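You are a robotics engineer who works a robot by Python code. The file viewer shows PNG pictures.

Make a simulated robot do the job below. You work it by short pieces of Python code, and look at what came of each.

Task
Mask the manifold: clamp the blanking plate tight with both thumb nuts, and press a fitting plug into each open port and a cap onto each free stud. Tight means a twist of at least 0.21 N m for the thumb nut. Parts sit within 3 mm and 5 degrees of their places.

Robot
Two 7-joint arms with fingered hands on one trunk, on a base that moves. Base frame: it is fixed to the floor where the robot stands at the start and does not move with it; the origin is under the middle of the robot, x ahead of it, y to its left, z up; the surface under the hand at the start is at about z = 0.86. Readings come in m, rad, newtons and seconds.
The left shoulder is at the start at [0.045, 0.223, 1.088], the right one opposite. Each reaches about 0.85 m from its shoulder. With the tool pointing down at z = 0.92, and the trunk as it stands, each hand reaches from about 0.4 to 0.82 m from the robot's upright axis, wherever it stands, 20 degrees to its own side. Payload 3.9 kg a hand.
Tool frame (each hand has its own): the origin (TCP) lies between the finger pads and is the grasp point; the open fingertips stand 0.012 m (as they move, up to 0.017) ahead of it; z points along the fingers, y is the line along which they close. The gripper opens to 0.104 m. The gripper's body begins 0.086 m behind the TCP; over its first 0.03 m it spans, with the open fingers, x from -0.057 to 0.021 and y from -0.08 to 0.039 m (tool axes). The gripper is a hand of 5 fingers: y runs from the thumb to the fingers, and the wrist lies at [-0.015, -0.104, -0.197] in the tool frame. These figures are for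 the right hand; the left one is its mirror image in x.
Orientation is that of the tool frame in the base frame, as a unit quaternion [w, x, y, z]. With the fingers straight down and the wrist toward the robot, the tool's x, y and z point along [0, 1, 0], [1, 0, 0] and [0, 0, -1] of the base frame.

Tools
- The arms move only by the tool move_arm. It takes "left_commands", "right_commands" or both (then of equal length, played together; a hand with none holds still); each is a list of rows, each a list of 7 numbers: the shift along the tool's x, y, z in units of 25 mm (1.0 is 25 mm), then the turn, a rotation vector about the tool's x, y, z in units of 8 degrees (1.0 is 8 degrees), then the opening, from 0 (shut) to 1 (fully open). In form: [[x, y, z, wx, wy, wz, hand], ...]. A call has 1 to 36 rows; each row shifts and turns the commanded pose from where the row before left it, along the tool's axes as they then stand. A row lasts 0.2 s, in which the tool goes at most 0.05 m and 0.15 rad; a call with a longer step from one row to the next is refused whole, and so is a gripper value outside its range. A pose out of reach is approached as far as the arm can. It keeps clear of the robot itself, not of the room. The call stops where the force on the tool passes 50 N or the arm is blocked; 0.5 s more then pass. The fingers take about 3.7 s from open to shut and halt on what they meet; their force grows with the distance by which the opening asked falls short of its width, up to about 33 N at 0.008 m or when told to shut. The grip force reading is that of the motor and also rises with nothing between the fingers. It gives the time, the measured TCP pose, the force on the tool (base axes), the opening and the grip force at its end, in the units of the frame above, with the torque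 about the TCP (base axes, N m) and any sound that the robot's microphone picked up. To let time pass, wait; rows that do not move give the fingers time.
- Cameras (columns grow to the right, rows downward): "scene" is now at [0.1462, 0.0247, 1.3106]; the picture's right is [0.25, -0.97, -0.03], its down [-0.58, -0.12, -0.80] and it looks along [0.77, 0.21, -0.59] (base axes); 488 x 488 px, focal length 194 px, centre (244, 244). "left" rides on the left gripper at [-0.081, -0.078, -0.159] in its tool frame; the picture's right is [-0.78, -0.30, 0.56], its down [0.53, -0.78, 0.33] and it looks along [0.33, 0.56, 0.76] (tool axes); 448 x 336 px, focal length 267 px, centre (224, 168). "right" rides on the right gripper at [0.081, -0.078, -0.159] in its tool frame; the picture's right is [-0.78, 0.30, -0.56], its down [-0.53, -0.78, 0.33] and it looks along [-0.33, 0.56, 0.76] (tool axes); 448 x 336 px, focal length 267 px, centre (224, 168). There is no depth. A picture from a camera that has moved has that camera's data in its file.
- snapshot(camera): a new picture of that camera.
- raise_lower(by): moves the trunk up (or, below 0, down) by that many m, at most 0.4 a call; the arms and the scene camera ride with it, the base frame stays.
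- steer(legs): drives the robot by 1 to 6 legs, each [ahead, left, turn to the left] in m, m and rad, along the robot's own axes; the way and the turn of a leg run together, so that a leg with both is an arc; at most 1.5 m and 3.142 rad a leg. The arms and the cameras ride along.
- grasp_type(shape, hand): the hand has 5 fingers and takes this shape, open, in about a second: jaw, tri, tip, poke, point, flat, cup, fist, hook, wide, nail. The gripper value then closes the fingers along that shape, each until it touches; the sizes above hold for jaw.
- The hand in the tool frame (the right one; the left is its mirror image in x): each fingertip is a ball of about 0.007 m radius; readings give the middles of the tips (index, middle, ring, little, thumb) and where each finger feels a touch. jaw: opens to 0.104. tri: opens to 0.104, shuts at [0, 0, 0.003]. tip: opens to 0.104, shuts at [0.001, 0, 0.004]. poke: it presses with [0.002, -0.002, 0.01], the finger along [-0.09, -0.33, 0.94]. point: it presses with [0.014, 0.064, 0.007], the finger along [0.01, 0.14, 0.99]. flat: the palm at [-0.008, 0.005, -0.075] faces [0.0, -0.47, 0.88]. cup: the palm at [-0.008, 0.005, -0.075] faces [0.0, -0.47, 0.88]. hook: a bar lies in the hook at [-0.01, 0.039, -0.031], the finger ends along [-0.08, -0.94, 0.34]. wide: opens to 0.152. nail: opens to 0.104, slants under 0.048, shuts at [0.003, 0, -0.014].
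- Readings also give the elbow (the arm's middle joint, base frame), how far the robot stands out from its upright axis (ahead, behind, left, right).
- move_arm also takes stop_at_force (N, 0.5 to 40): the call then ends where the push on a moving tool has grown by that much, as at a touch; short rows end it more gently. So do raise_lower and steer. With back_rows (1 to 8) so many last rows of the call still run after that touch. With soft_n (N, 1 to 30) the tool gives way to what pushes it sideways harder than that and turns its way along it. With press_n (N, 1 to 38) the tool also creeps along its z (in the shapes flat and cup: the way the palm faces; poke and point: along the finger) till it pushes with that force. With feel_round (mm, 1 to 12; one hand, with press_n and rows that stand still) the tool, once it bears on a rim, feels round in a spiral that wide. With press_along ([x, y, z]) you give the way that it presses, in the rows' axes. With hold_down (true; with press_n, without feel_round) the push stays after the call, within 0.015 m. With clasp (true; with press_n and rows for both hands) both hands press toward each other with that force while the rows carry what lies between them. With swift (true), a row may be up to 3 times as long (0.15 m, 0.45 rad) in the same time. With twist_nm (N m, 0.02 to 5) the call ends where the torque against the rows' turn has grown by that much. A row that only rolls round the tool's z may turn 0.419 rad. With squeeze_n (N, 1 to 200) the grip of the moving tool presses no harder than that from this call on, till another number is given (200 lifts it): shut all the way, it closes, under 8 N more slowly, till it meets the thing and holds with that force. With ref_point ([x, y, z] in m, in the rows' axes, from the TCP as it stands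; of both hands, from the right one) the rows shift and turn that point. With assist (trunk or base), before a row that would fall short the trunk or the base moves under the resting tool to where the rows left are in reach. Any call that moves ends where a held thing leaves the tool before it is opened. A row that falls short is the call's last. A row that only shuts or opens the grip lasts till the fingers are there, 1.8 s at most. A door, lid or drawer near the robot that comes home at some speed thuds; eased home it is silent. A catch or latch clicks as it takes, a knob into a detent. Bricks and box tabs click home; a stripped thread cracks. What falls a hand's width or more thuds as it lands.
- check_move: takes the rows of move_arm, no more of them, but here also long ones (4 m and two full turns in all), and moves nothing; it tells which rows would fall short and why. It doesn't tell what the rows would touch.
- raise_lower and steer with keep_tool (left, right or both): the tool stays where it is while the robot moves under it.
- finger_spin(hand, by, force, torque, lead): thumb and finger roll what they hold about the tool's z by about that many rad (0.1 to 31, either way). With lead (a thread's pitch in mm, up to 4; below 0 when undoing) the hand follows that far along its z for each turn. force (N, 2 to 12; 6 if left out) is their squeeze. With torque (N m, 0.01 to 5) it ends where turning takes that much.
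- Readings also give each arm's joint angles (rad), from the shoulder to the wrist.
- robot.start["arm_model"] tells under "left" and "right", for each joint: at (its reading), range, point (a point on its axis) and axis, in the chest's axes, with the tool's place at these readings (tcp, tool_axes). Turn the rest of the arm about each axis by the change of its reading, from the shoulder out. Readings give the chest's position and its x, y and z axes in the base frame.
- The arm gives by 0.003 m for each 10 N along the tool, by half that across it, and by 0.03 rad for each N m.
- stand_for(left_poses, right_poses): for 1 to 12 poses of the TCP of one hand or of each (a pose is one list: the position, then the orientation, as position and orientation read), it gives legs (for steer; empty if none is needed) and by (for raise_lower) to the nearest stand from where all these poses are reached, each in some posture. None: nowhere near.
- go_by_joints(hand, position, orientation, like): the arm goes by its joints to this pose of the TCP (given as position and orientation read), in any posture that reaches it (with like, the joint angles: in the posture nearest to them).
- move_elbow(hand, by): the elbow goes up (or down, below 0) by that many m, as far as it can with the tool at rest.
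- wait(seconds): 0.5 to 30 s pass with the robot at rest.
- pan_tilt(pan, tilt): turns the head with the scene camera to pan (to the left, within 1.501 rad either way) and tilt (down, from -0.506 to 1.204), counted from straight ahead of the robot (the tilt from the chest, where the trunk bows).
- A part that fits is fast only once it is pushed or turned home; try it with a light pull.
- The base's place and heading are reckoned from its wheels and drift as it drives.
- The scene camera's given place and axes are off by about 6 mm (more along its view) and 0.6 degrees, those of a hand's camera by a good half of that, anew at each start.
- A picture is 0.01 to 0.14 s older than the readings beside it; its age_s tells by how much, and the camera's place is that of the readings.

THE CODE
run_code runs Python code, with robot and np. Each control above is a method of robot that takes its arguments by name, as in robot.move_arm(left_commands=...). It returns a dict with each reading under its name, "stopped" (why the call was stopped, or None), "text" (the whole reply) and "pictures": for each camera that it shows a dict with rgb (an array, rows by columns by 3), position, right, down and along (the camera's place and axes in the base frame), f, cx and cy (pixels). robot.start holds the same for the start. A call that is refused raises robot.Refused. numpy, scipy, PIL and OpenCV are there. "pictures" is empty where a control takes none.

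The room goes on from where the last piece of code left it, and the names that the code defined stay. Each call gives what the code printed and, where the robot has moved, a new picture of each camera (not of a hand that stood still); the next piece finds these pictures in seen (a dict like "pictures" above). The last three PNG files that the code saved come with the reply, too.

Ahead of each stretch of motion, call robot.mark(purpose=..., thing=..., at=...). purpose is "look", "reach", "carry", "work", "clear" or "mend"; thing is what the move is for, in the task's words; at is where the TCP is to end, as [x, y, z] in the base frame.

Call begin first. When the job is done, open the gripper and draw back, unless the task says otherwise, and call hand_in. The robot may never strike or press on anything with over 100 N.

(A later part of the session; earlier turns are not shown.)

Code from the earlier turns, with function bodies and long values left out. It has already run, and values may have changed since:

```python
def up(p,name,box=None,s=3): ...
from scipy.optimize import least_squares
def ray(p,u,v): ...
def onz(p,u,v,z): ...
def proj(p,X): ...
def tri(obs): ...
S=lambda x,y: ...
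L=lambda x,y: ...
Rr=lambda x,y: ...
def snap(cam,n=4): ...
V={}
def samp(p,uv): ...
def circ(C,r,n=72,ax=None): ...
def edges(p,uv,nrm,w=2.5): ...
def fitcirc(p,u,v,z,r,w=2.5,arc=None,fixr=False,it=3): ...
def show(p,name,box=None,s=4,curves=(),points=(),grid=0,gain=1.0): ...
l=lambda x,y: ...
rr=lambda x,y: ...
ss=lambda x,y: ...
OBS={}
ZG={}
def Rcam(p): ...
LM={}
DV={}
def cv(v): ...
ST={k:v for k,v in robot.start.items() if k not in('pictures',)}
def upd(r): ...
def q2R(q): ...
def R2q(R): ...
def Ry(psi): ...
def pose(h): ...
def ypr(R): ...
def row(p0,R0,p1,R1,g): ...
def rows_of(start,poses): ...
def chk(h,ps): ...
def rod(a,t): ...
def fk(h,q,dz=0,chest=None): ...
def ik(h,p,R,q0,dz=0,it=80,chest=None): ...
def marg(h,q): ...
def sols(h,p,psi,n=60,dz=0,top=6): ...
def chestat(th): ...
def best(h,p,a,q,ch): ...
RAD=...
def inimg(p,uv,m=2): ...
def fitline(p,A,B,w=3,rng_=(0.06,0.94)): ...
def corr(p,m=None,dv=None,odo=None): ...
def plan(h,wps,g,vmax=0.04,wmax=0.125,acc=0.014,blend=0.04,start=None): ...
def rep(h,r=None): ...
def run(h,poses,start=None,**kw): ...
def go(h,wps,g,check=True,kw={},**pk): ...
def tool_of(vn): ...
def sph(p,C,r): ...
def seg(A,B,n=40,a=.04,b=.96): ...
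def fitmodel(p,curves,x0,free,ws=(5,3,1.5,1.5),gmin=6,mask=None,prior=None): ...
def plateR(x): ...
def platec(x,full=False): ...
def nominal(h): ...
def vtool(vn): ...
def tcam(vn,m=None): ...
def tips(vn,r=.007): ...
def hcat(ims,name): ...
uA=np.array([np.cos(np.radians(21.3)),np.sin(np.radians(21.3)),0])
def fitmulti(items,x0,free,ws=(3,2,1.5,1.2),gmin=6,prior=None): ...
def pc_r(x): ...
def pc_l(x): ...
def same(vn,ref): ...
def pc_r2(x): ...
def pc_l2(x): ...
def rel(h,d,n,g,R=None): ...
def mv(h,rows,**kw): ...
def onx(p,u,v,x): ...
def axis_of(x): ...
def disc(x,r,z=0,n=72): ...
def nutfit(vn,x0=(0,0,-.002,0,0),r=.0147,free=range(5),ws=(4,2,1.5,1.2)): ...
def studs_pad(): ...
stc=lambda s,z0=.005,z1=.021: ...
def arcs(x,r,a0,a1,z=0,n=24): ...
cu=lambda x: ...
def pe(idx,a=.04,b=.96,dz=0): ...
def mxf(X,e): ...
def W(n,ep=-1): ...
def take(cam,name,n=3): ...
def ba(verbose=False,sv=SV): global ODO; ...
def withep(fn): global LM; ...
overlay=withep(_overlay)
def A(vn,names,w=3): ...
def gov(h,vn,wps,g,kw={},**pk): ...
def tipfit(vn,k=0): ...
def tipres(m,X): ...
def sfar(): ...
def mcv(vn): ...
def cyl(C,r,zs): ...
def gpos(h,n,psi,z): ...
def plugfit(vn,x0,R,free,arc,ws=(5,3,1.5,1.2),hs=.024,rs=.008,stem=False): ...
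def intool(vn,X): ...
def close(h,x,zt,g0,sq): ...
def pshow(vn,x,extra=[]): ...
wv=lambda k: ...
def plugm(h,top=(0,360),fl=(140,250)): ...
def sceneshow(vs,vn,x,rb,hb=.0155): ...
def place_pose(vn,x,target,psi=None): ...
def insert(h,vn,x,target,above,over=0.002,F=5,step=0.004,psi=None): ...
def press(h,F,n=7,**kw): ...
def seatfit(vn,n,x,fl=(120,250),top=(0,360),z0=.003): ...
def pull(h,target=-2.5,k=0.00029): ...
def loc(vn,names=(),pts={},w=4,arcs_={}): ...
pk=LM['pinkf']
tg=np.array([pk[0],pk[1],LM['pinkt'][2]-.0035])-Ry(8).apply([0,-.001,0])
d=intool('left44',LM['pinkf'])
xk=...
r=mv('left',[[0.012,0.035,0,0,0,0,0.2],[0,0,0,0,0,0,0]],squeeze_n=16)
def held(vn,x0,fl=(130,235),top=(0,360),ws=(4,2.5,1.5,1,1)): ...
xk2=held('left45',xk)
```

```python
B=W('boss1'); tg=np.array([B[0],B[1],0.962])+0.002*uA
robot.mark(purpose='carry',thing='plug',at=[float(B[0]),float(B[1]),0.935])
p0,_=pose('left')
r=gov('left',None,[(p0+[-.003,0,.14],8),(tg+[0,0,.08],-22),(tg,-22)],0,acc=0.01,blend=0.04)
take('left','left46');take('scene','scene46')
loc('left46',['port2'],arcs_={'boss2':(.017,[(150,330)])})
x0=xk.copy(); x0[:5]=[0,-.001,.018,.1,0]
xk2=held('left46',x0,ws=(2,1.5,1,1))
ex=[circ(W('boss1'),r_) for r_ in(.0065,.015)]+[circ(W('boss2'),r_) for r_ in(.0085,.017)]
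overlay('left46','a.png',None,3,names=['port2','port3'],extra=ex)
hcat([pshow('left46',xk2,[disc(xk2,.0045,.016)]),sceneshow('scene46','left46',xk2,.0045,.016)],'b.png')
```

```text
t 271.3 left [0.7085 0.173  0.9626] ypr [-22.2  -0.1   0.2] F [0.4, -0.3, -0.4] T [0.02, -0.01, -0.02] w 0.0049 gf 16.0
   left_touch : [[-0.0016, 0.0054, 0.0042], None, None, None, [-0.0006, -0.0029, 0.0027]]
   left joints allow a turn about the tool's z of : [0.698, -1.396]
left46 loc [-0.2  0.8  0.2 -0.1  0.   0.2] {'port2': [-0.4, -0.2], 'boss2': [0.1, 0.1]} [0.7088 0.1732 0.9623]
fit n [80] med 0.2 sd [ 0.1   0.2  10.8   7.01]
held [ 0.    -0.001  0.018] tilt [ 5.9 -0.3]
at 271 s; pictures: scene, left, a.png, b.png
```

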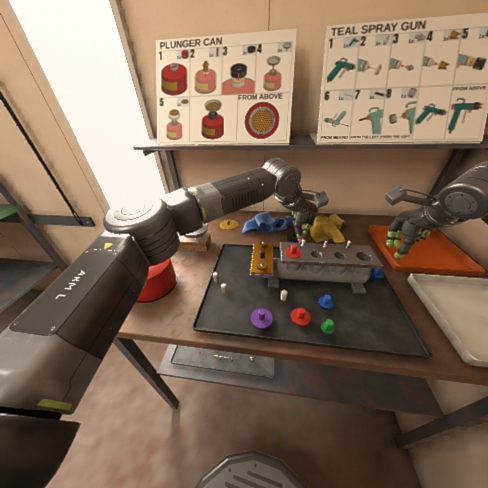

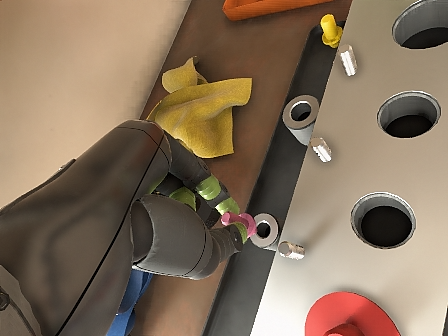

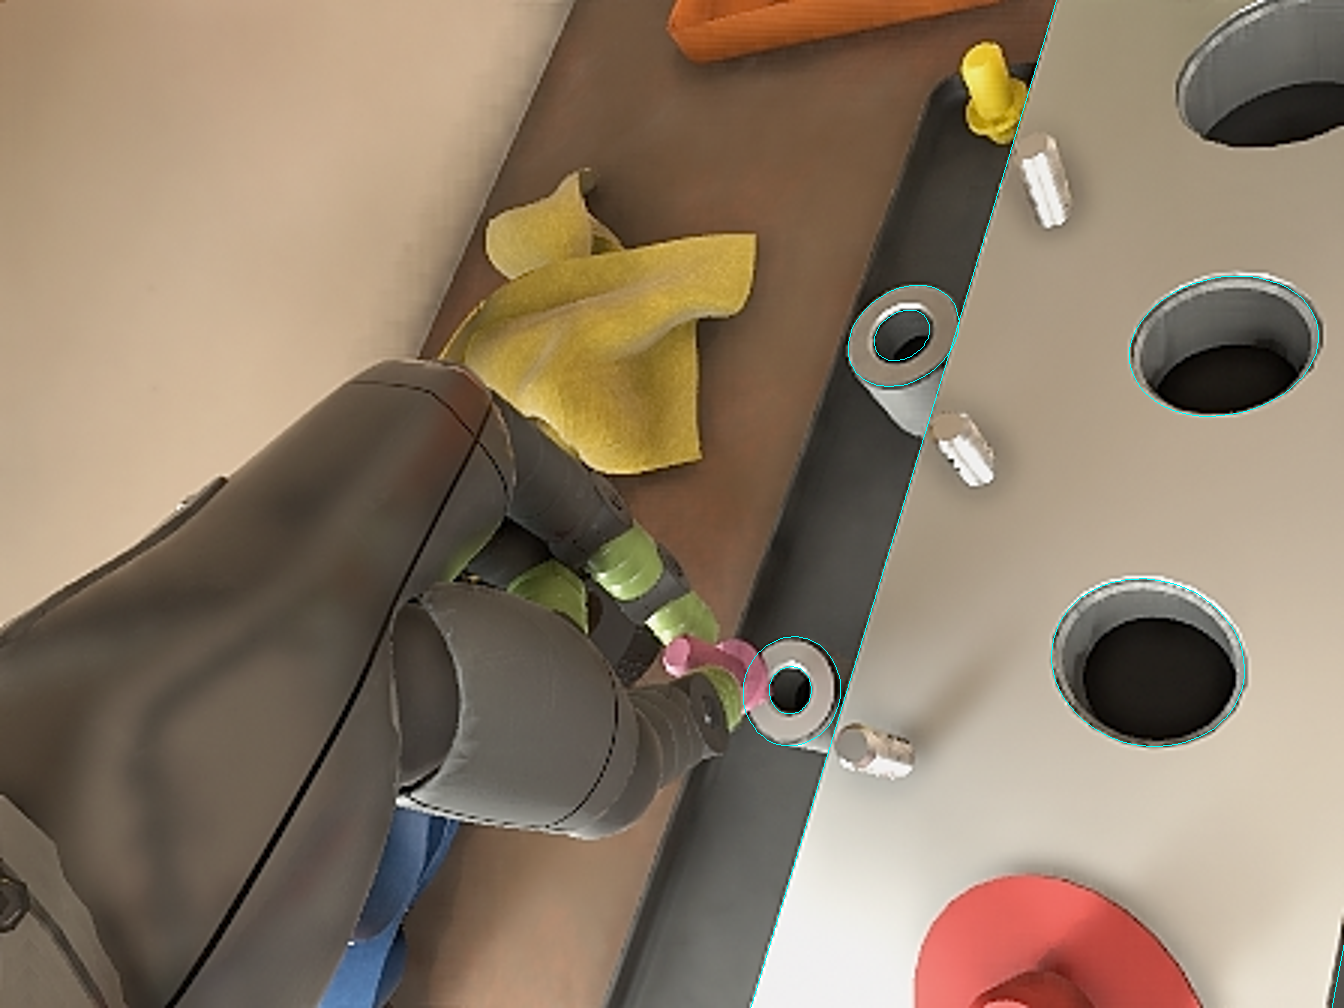

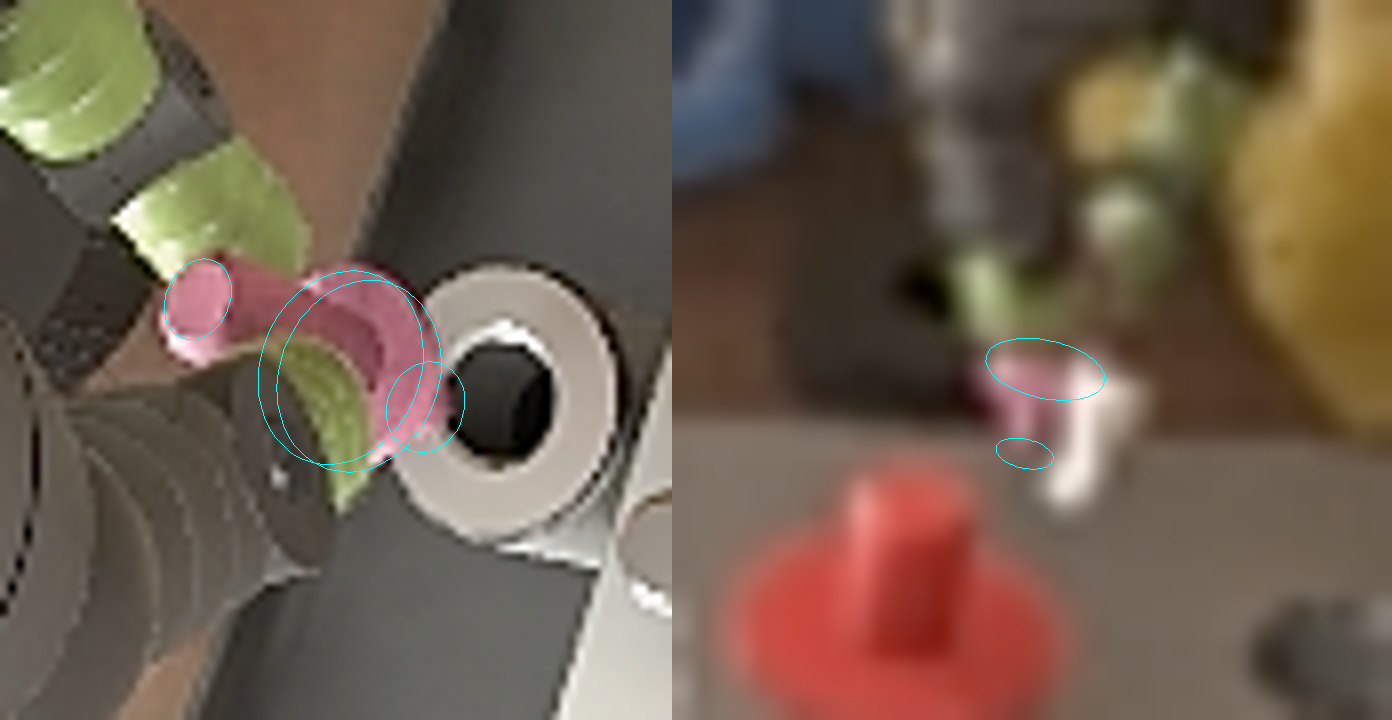

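```python
loc('left46',['port2','port3'],arcs_={'boss2':(.017,[(150,330)]),'boss1':(.015,[(-110,120)])})
p=cv('left46')
for n,r_,arc in [('boss1',.015,[(-110,120)]),('boss1',.0062,[(-150,130)]),('boss2',.017,None),('boss2',.0082,None)]:
    f=fitcirc(p,*proj(p,W(n)),W(n)[2],r_,w=2,arc=arc); print(n,(f['C']-W(n))*1000,f['r']*2000,f['rms'])
f=fitcirc(p,*proj(p,W('yellowf')),W('yellowf')[2],.011,w=2,arc=[(100,200)]); print('yellow',(f['C']-W('yellowf'))*1000,f['r']*2000)
tp,tR=place_pose('left46',xk2,W('boss1')+[0,0,.022],psi=-30); print(tp,ypr(tR))
r=gov('left','left46',[(tp,tR)],0,vmax=.01,wmax=.08,acc=.005)
take('left','left47'); loc('left47',['port2','port3'],arcs_={'boss2':(.017,[(150,330)]),'boss1':(.015,[(-90,100)])})
xk3=held('left47',xk2,ws=(2,1.5,1,1)); s0=vtool('left47')
bot=s0[0]+s0[1].apply(xk3[:3]+axis_of(xk3).apply([0,0,.015])); print('bottom - port',(bot-W('boss1'))*1000,ypr(s0[1]))
pshow('left47',xk3,[s0[1].inv().apply(circ(W('boss1'),r_)-s0[0]) for r_ in (.0065,.015)]).save('a.png')
```

```text
left46 loc [ 0.3  0.7  1.  -0.   0.  -0.3] {'port2': [-0.3, 0.4], 'port3': [-0.8, 0.5], 'boss2': [-0.1, 0.0], 'boss1': [1.6, -0.2]} [0.7091 0.173  0.9615]
boss1 [ 0.607  -0.1758  0.    ] 27.587871216563457 0.11180340494649013
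boss1 [-0.1857 -0.2574  0.    ] 13.062808590690349 0.09078788551998129
boss2 [-0.6634  0.3349  0.    ] 35.001748811520486 0.20082528667574562
boss2 [-0.5656  0.0133  0.    ] 18.62054559171836 0.09393369995530904
yellow [-2.7293 -4.1084  0.    ] 32.091541697879855
[0.7068 0.1718 0.9542] [-30.0131  -5.9415   0.2524]
t 272.5 left [0.7068 0.1706 0.9558] ypr [-30.2  -5.9   0.3] F [0.4, -0.3, 0.6] T [0.03, 0.03, 0.02] w 0.0049 gf 16.0
   left_touch : [[-0.0008, 0.0056, 0.0053], None, None, None, [0.0001, -0.0048, 0.003]]
   left joints allow a turn about the tool's z of : [0.698, -1.745]
left47 loc [ 0.9  1.2  0.4 -0.2  0.  -0.7] {'port2': [0.1, 0.2], 'port3': [-0.7, 0.1], 'boss2': [-0.3, 0.1], 'boss1': [1.8, -0.1]} [0.7066 0.1711 0.9546]
fit n [80] med 0.14 sd [0.09 0.15 8.59 6.44]
held [-0.0002 -0.0006  0.018 ] tilt [ 5.  -0.6]
bottom - port [ 0.3479 -1.2096  7.4857] [-29.9763  -6.0059   0.3759]
at 273 s; pictures: scene, left, a.png
```

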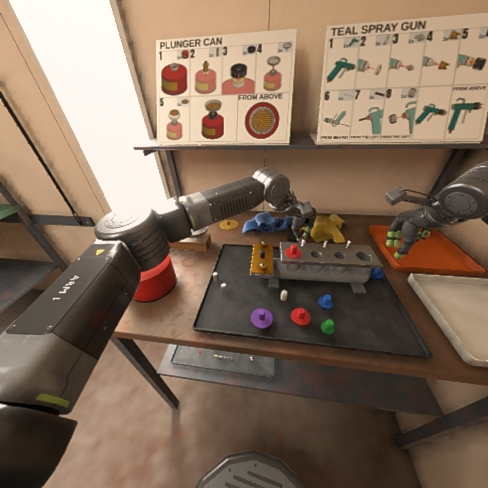

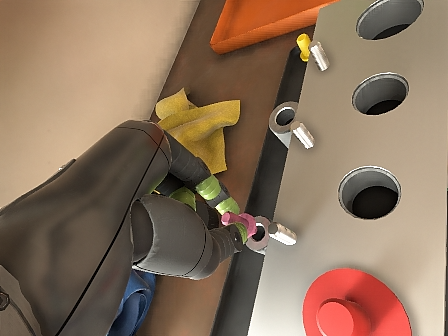

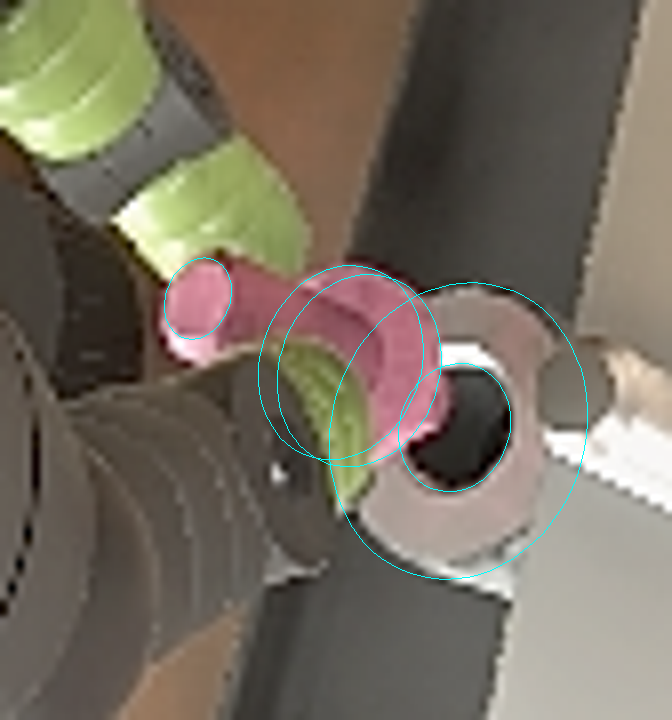

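```python
loc('left46',['port2','port3'],arcs_={'boss2':(.0172,[(150,330)]),'boss1':(.0064,[(-150,130)])})
p=cv('left46'); ims=[]
for n,rs,hw in [('port2',(.013,.0147),40),('boss1',(.0063,.008,.0143),22),('boss2',(.009,.0105,.0172),22)]:
    c=proj(p,W(n)); ims.append(show(p,None,(c[0]-hw,c[1]-hw,c[0]+hw,c[1]+hw),260/hw,[proj(p,circ(W(n)-[0,0,.0015*(i==0)],r_)) for i,r_ in enumerate(rs)]))
hcat(ims,'a.png'); ims=[]
for vn,n,R_ in [('left46','yellowf',.0112),('right24','yellowf',.0112),('right23','pinkf',.0092),('left44','greenf',.014)]:
    p=cv(vn); c=proj(p,W(n)); hw=22 if n!='greenf' else 34
    ims.append(show(p,None,(c[0]-hw,c[1]-hw,c[0]+hw,c[1]+hw),200/hw,[proj(p,circ(W(n),R_))],gain=1.3))
hcat(ims,'b.png')
for vn,n,R_,arc in [('right24','yellowf',.0112,[(30,240)]),('right43','yellowf',.0112,[(30,240)]),('left44','greenf',.014,None),('right1','greenf',.014,None),('right1','pinkf',.0095,[(30,240)])]:
    p=cv(vn); f=fitcirc(p,*proj(p,W(n)),W(n)[2],R_,w=2.5,arc=arc); print(vn,n,f['r']*2000,f['rms'])
hcat([show(V['scene43'],None,(285,285,345,340),12,gain=1.5),show(V['left47'],None,(215,200,275,255),12,gain=1.2)],'c.png')
```

```text
left46 loc [-0.2  0.7  0.4 -0.  -0.   0.2] {'port2': [-0.0, -0.1], 'port3': [-0.7, 0.5], 'boss2': [0.2, -0.0], 'boss1': [0.1, -0.1]} [0.709  0.1733 0.9623]
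right24 yellowf 22.54728470591786 0.14288594393073104
right43 yellowf 22.772497929506173 0.1477559311569201
left44 greenf 27.494561349983915 0.07164143520814979
right1 greenf 28.514215294396998 0.13975631089274082
right1 pinkf 19.580666312825958 0.12215455290269864
at 273 s; pictures: a.png, b.png, c.png
```

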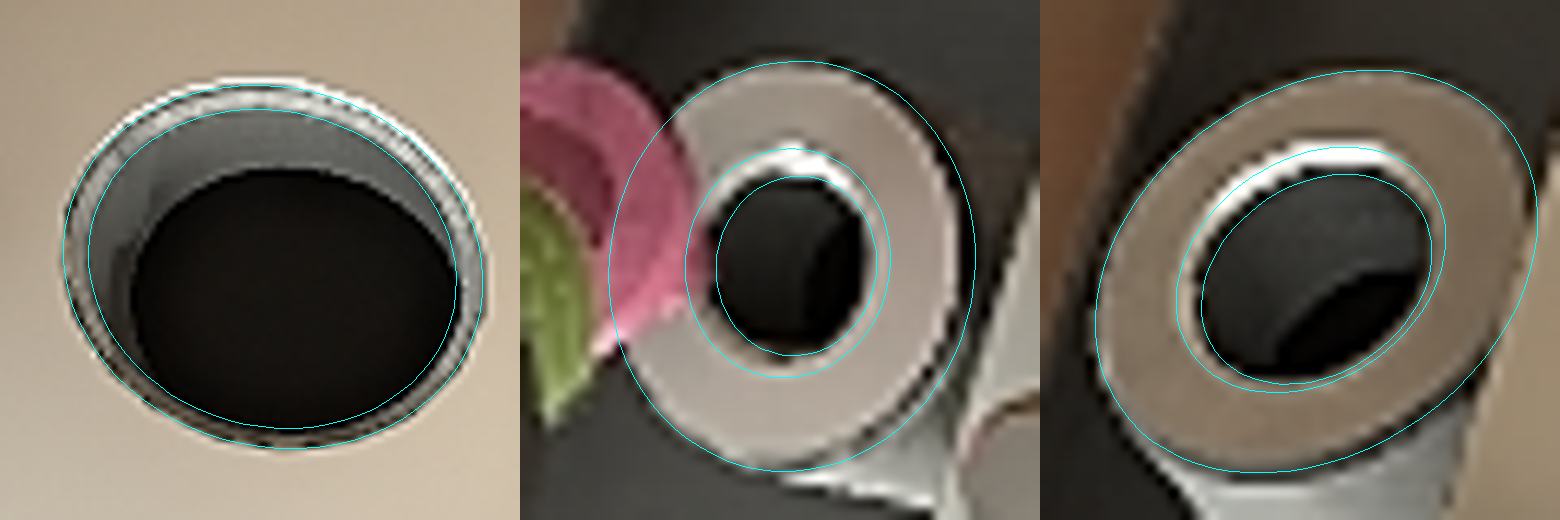

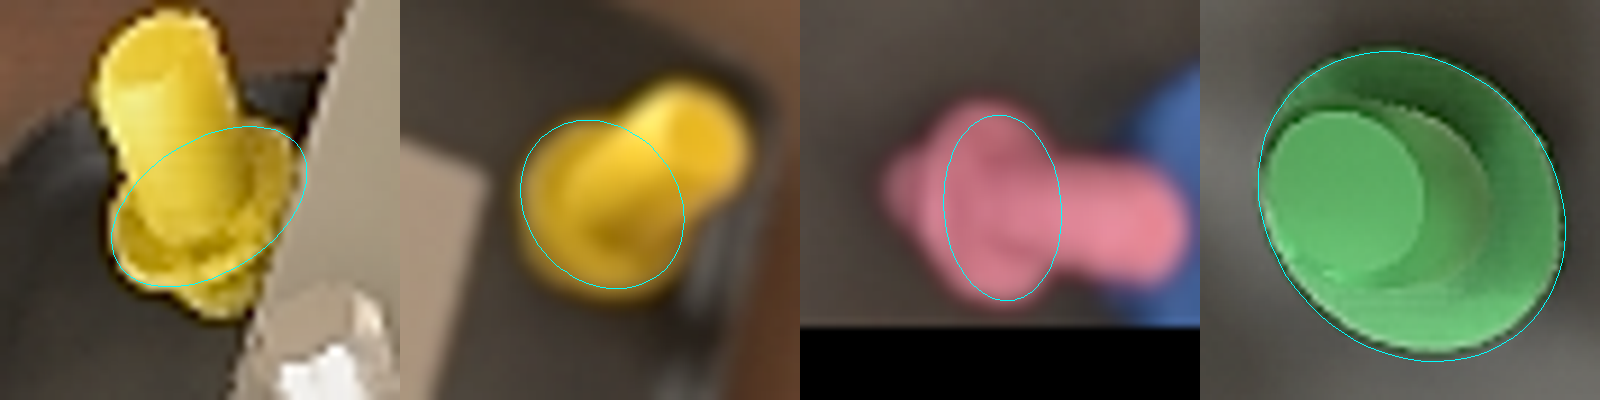

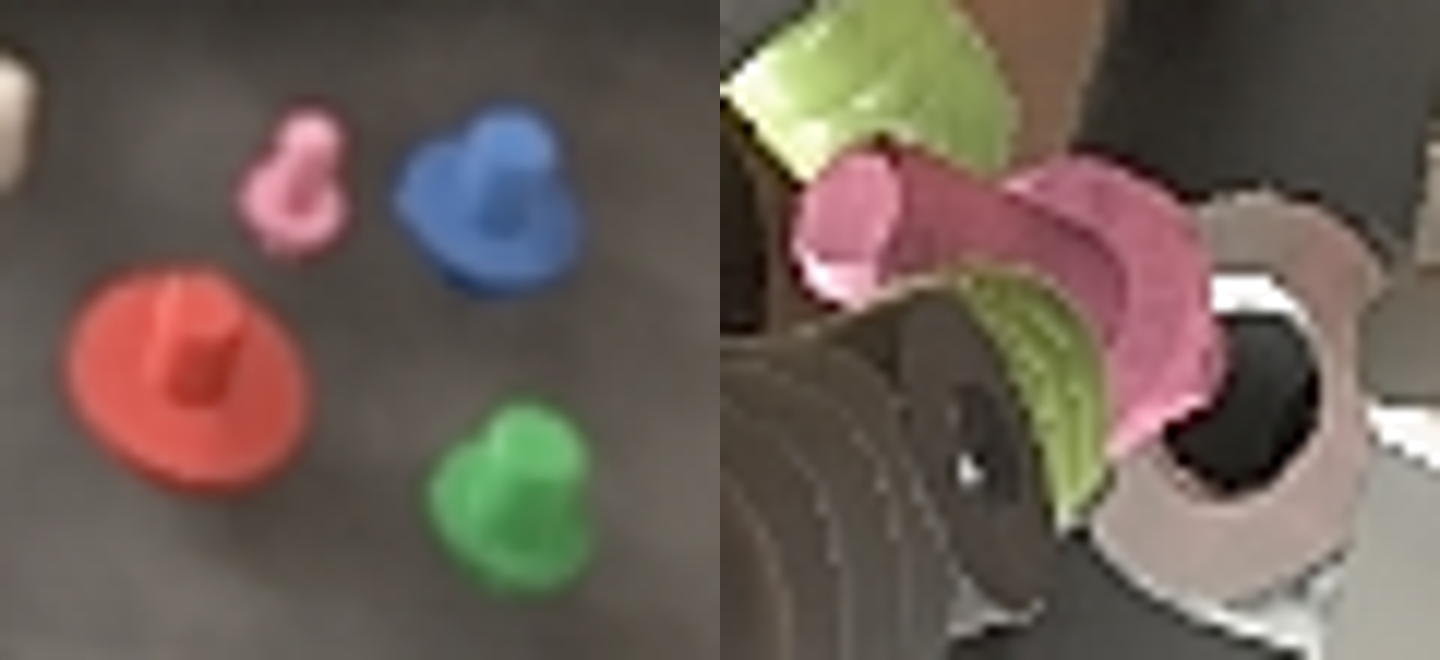

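```python
xk3[3]=np.radians(5.4)
tp,tR=place_pose('left47',xk3,LM['pinkf']+[0,0,.006],psi=8); print(tp,ypr(tR))
robot.mark(purpose='mend',thing='spare plug',at=[float(tp[0]),float(tp[1]),float(tp[2]-.006)])
s0=vtool('left47')
r=gov('left','left47',[(s0[0]+[0,0,.09],s0[1]),(tp+[-.003,0,.14],tR),(tp,tR)],0,acc=0.01,blend=0.04)
take('left','left48');take('scene','scene48'); RAD['greenf']=.0139; RAD['blue1f']=RAD['blue2f']=.018
loc('left48',['blue1f','greenf'])
xk4=held('left48',xk3,ws=(2,1.5,1,1)); s0=vtool('left48')
print('flange',s0[0]+s0[1].apply(xk4[:3]),LM['pinkf'],'axis',np.degrees(s0[1].apply(axis_of(xk4).apply([0,0,1.]))))
hcat([pshow('left48',xk4),sceneshow('scene48','left48',xk4,.004,.015)],'b.png')
```

```text
[0.5385 0.0926 0.9027] [ 7.9714 -5.3999  0.606 ]
t 275.8 left [0.5362 0.0913 0.9043] ypr [ 8.2 -5.2  0.5] F [-0.4, 0.7, 0.4] T [0.0, -0.04, 0.0] w 0.005 gf 16.1
   left_touch : [[-0.0005, 0.0053, 0.0034], None, None, None, [-0.0022, -0.0035, 0.0033]]
   left joints allow a turn about the tool's z of : [3.84, -1.92]
left48 loc [-1.4  0.5  0.2  0.  -0.1  0.4] {'blue1f': [0.2, -0.0], 'greenf': [-0.3, 0.1]} [0.5366 0.0922 0.9034]
fit n [80] med 0.11 sd [0.07 0.12 7.99 6.48]
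held [0.0003 0.0009 0.018 ] tilt [-0.2  1.6]
flange [0.539  0.093  0.8856] [0.5396 0.0927 0.8787] axis [  4.8799   2.7701 -57.0203]
at 276 s; pictures: scene, left, b.png
```

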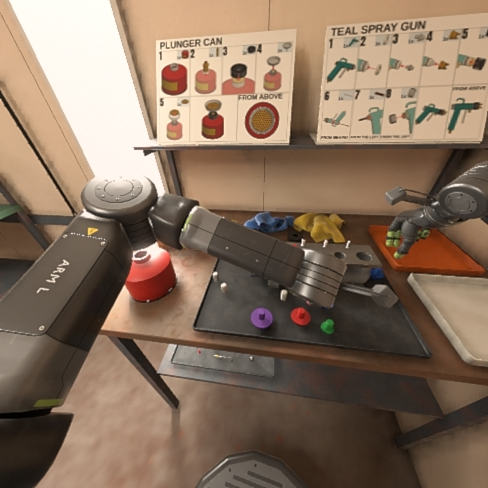

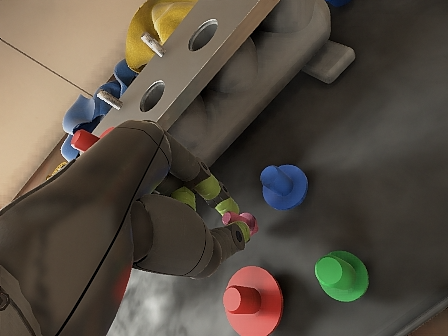

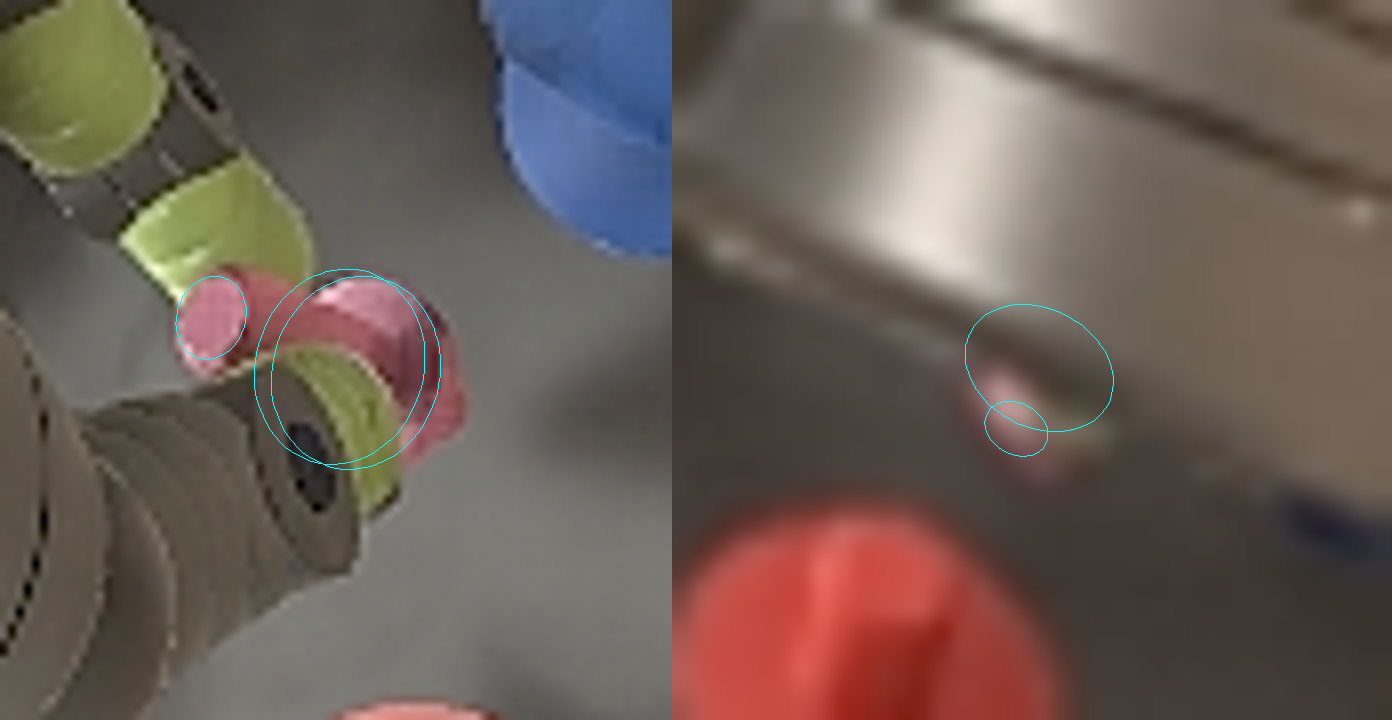

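```python
def chroma(p):
    q=dict(p); I=p['rgbf']; q['rgbf']=200*I/(I.sum(2,keepdims=True)+20); return q
def held(vn,x0,fl=(130,235),top=(0,360),ws=(3,2,1.5,1,1)):
    t=tcam(vn); m=plugm(V[vn]['cam'],top,fl)
    x=fitmulti([(t,lambda x:m(x)[:1]),(chroma(t),lambda x:m(x)[1:])],x0,[0,1,3,4],ws=ws,gmin=2); print('held',x[:3],'tilt',np.round(np.degrees(x[3:5]),1)); return x
ims=[]
for vn in ['left44','left47','left48']:
    x_=held(vn,xk if vn=='left44' else xk3,fl=(120,190)); ims.append(pshow(vn,x_,[disc(x_,.0035,.015)]).crop((120,200,560,560)))
hcat(ims,'a.png'); xk4=x_
print('axis',np.degrees(s0[1].apply(axis_of(xk4).apply([0,0,1.]))))
```

```text
fit n [40, 40] med 0.12 sd [0.1  0.15 8.06 6.57]
held [0.0006 0.0013 0.0179] tilt [-3.5  0.5]
fit n [40, 40] med 0.21 sd [ 0.14  0.21 10.19  7.47]
held [-0.0001  0.001   0.018 ] tilt [ 1.1 -0.4]
fit n [40, 40] med 0.2 sd [ 0.15  0.22 11.09 10.  ]
held [-0.0006  0.0008  0.018 ] tilt [ 0.  -0.5]
axis [  4.9926   0.6625 -57.074 ]
at 276 s; pictures: a.png
```

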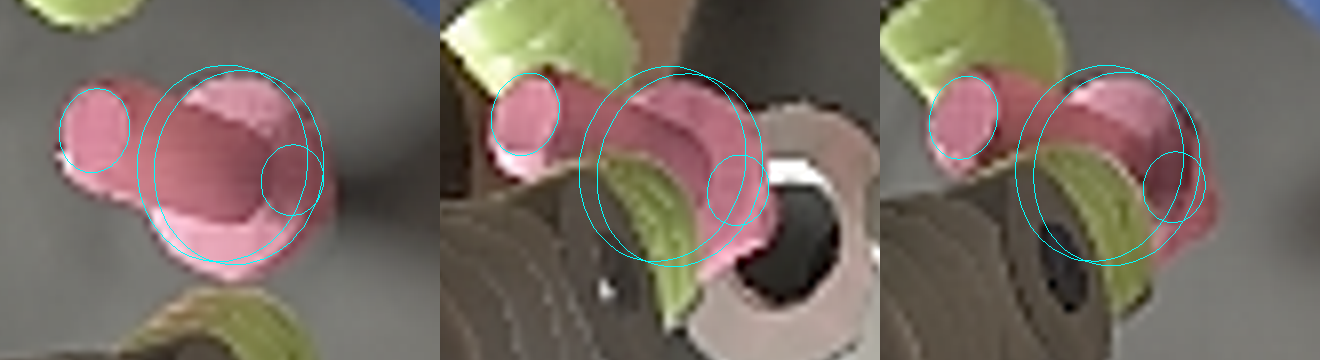

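```python
def held(vn,x0,fl=(130,235),top=(0,360),ws=(3,2,1.5,1,1),ft=None):
    x0=x0.copy(); t0=x0[8]
    if ft is not None: x0[8]=ft
    x=fitmulti([(tcam(vn),plugm(V[vn]['cam'],top,fl))],x0,[0,1,3,4],ws=ws,gmin=3); x[8]=t0; print(vn,'held',x[:3],'tilt',np.round(np.degrees(x[3:5]),1)); return x
ims=[]
for vn in ['left44','left45','left47','left48']:
    x_=xk if vn=='left44' else xk3; t=tcam(vn)
    ims.append(show(t,None,(217,205,262,245),15,[proj(t,k) for k in [disc(x_,x_[5]),disc(x_,x_[5],x_[8]),disc(x_,x_[6],-x_[7]),disc(x_,.004,.016)]],gain=1.3,grid=10))
hcat(ims[:2],'a.png');hcat(ims[2:],'b.png')
```

```text
at 276 s; pictures: a.png, b.png
```

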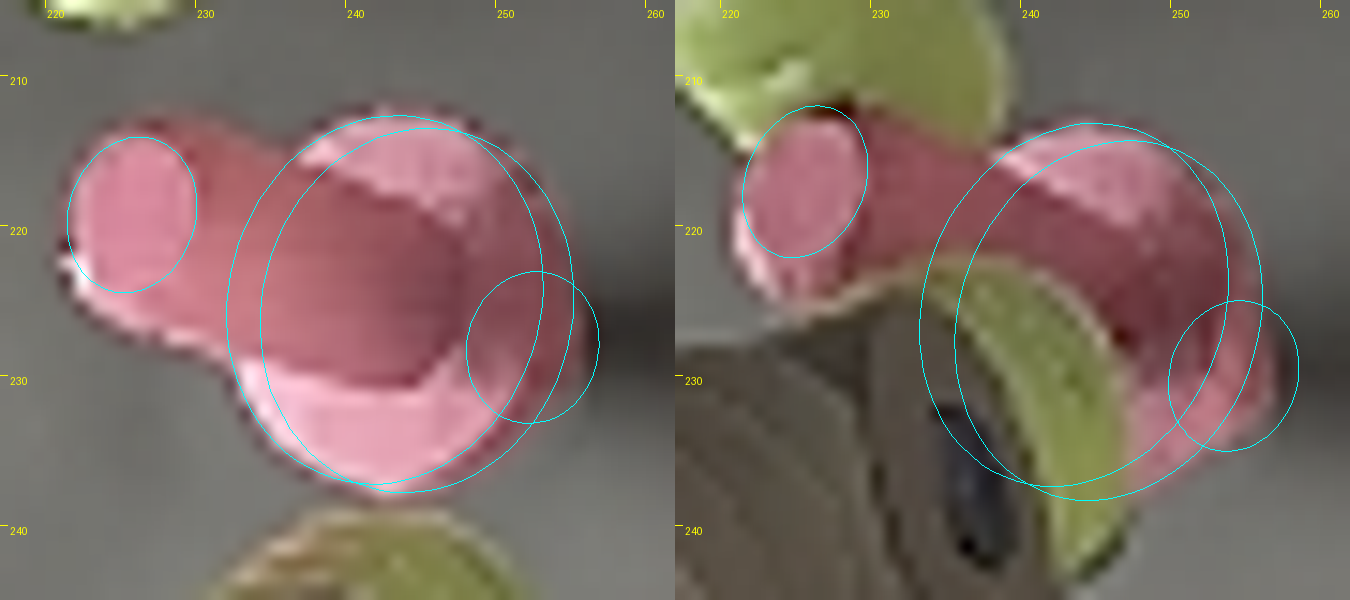

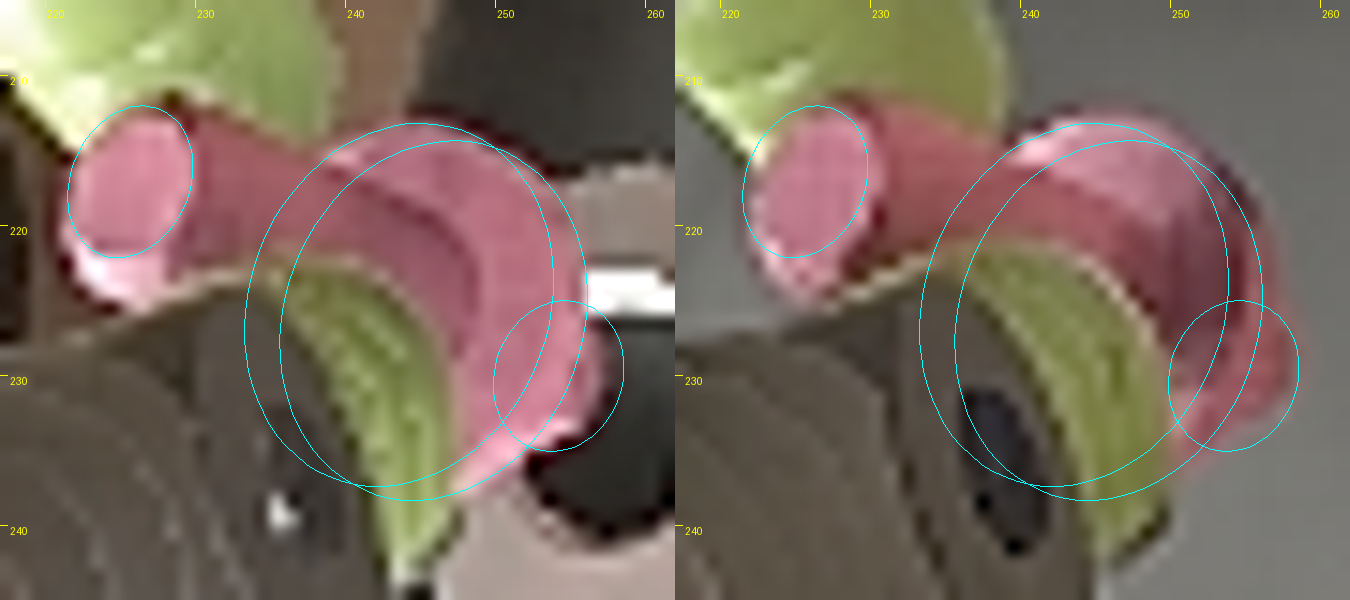

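```python
r=mv('left',rel('left',[0,0,-.004],1,0)+rel('left',[0,0,-.004],3,0),stop_at_force=1.5)
take('left','left49'); loc('left49',['blue1f','greenf'])
t=tcam('left49'); x_=xk3
show(t,'a.png',(207,195,282,255),13,[proj(t,k) for k in [disc(x_,x_[5]),disc(x_,x_[5],x_[8]),disc(x_,x_[6],-x_[7]),disc(x_,.004,.016)]],gain=1.3,grid=10)
```

```text
t 277.4 left [0.5375 0.0917 0.8981] ypr [ 8.2 -5.2  0.5] F [0.4, 0.5, 0.2] T [0.02, -0.06, 0.0] w 0.005 gf 16.2
  STOPPED stopped in row 4 (left hand): the force on the tool changed by as much as was asked; the commanded pose now lies on the row's line, as far along as the tool got
   left_touch : [[-0.0006, 0.0056, 0.0042], None, None, None, [-0.0018, -0.0041, 0.0027]]
   left joints allow a turn about the tool's z of : [3.84, -1.92]
   stopped in row 4 (left hand) : the force on the tool changed by as much as was asked; the commanded pose now lies on the row's line, as far along as the tool got
left49 loc [ 0.1  0.2 -0.3  0.   0.1  0.3] {'blue1f': [0.1, -0.3], 'greenf': [-0.0, 0.3]} [0.5381 0.0926 0.8963]
at 277 s; pictures: scene, left, a.png
```

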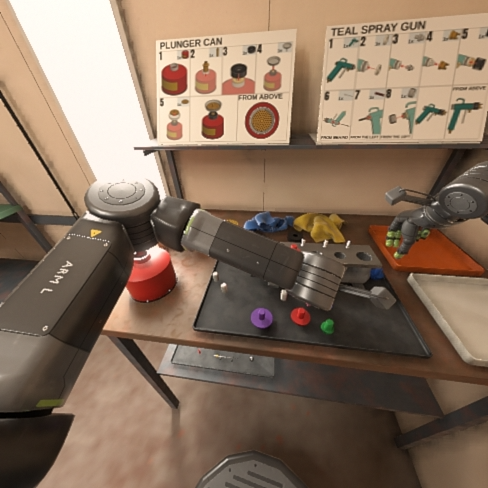

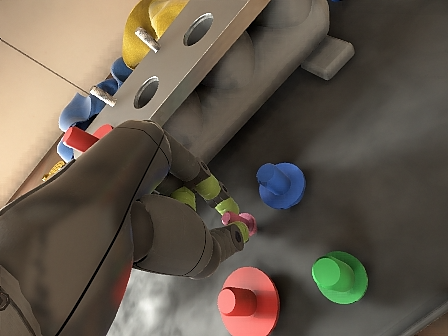

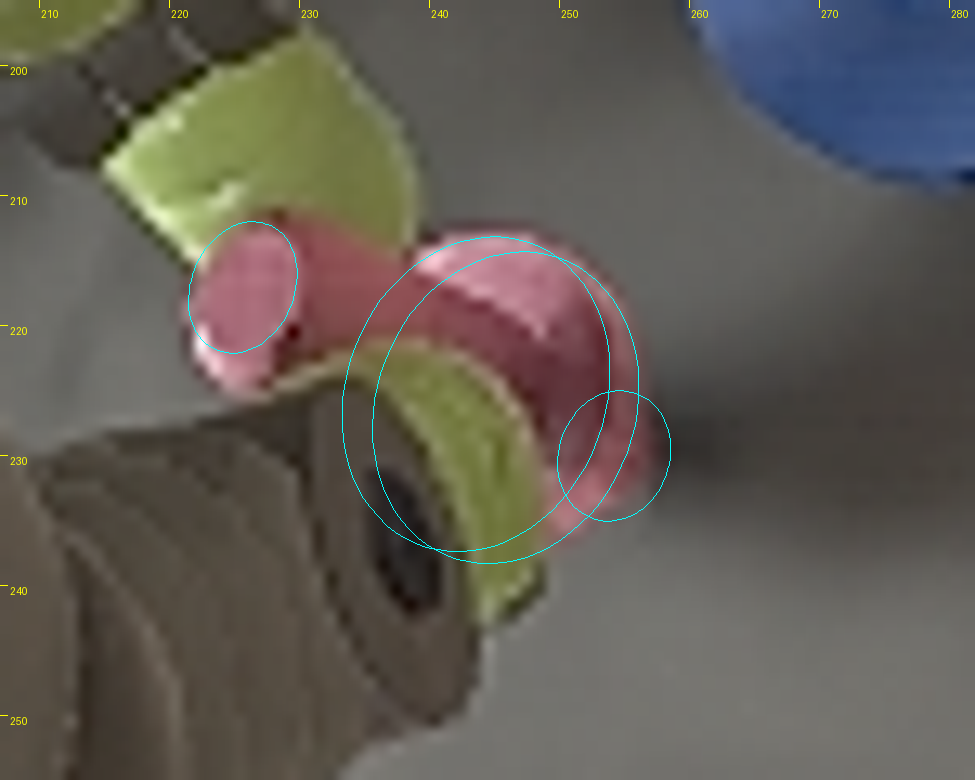

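```python
r=mv('left',[[0,0,0,0,0,0,0]]*2+[[0,0,0,0,0,0,0.145]],squeeze_n=3); print(ST['left_fingertips'])
take('left','left50'); t=tcam('left50')
show(t,'a.png',(207,195,282,255),13,[proj(t,k) for k in [disc(x_,x_[5]),disc(x_,x_[5],x_[8]),disc(x_,x_[6],-x_[7]),disc(x_,.004,.016)]],gain=1.3,grid=10)
```

```text
t 279.3 left [0.538  0.0925 0.8967] ypr [ 8.2 -5.2  0.5] F [-0.1, -0.7, 0.0] T [0.0, -0.01, 0.02] w 0.0133 gf 0.1
   left_mean force : [0.04, 0.08, 0.51]
   right_mean force : [-0.05, 0.18, -0.19]
   left joints allow a turn about the tool's z of : [3.84, -1.92]
[[-0.0006, 0.0138, 0.0045], [0.0081, -0.0042, -0.0495], [0.0247, -0.0068, -0.0567], [0.0363, -0.0076, -0.0633], [0.0001, -0.0153, 0.0026]]
at 279 s; pictures: scene, left, a.png
```

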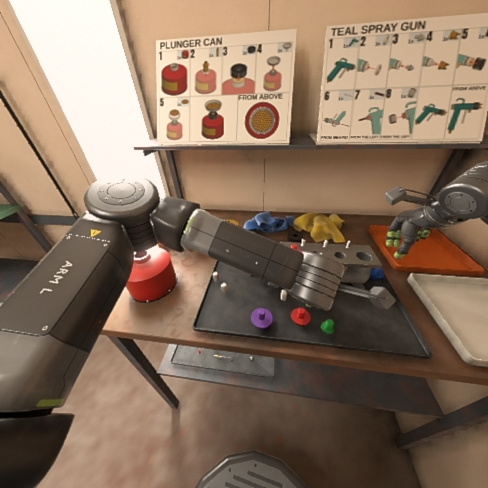

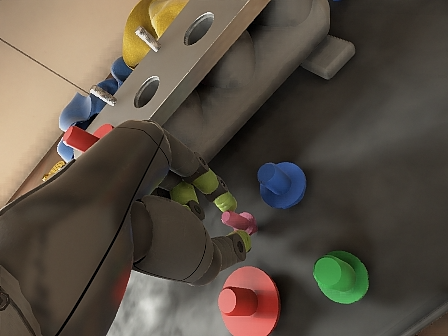

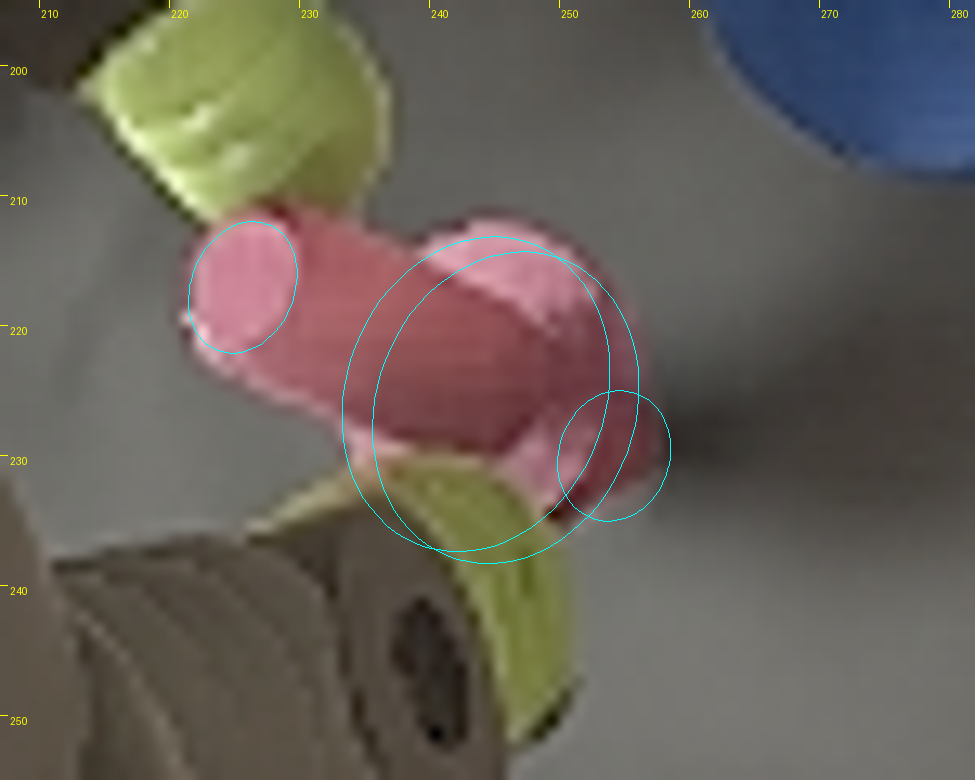

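```python
c1=LM['cap1']; p0,R0=pose('left')
robot.mark(purpose='clear',thing='spare plug',at=[float(p0[0]),float(p0[1]),1.0])
r=mv('left',[[0,0,0,0,0,0,0.27]],squeeze_n=18)
robot.mark(purpose='reach',thing='cap',at=[float(c1[0]),float(c1[1]),0.882])
r=gov('left',None,[(p0+[-.004,0,.12],R0),([c1[0],c1[1],1.01],None),([c1[0],c1[1],0.96],20)],0.6,acc=0.01)
take('left','left51');take('scene','scene51')
tg=gpos('right','blue2f',18,0.8935)
robot.mark(purpose='reach',thing='plug',at=[float(x) for x in tg])
take('right','right51'); loc('right51',['port4'],arcs_={'blue2f':(.0182,[(-100,-50),(20,110)]),'boss2':(.0172,[(190,370)])})
r=gov('right','right51',[(tg+[0,-.002,.04],18),(tg,18)],0.33,vmax=0.022,acc=0.008)
take('right','right52'); loc('right52',['port4'])
d=intool('right52',LM['blue2f']); print(d)
overlay('right52','a.png',None,3,names=['port4','blue2f'],gain=1.5)
overlay('scene51','b.png',(190,220,440,365),5,names=['pinkf','greenf','red2f','blue1f','purplef'])
```

```text
t 280.1 left [0.538  0.0926 0.8967] ypr [ 8.2 -5.2  0.5] F [-0.2, 0.7, 0.8] T [-0.01, 0.01, 0.0] w 0.0257 gf 0.1
   left_mean force : [0.09, -0.13, -0.14]
   right_mean force : [0.15, 0.16, 0.0]
   left joints allow a turn about the tool's z of : [3.84, -1.92]
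t 284.2 left [0.5004 0.3639 0.961 ] ypr [19.8 -0.2 -0.1] F [-0.5, -0.5, 0.4] T [0.0, -0.03, -0.02] w 0.0642 gf 0.0
   left joints allow a turn about the tool's z of : [3.665, -2.443]
right51 loc [-1.  -0.5 -0.3  0.2 -0.3 -0. ] {'port4': [0.4, 0.8], 'blue2f': [0.0, -0.1], 'boss2': [-0.2, -0.2]} [ 0.7284 -0.0646  0.979 ]
t 286.1 right [ 0.729  -0.0599  0.8932] ypr [18.2 -0.1  0.1] F [0.3, 0.4, -0.2] T [0.01, -0.03, 0.03] w 0.0347 gf 0.0
   right joints allow a turn about the tool's z of : [2.094, -0.349]
right52 loc [-0.2  1.5  0.  -0.1 -0.  -0. ] {'port4': [-0.1, 0.6]} [ 0.7281 -0.0581  0.8936]
[0.0015 0.0033 0.0144]
at 286 s; pictures: scene, right, left, a.png, b.png
```

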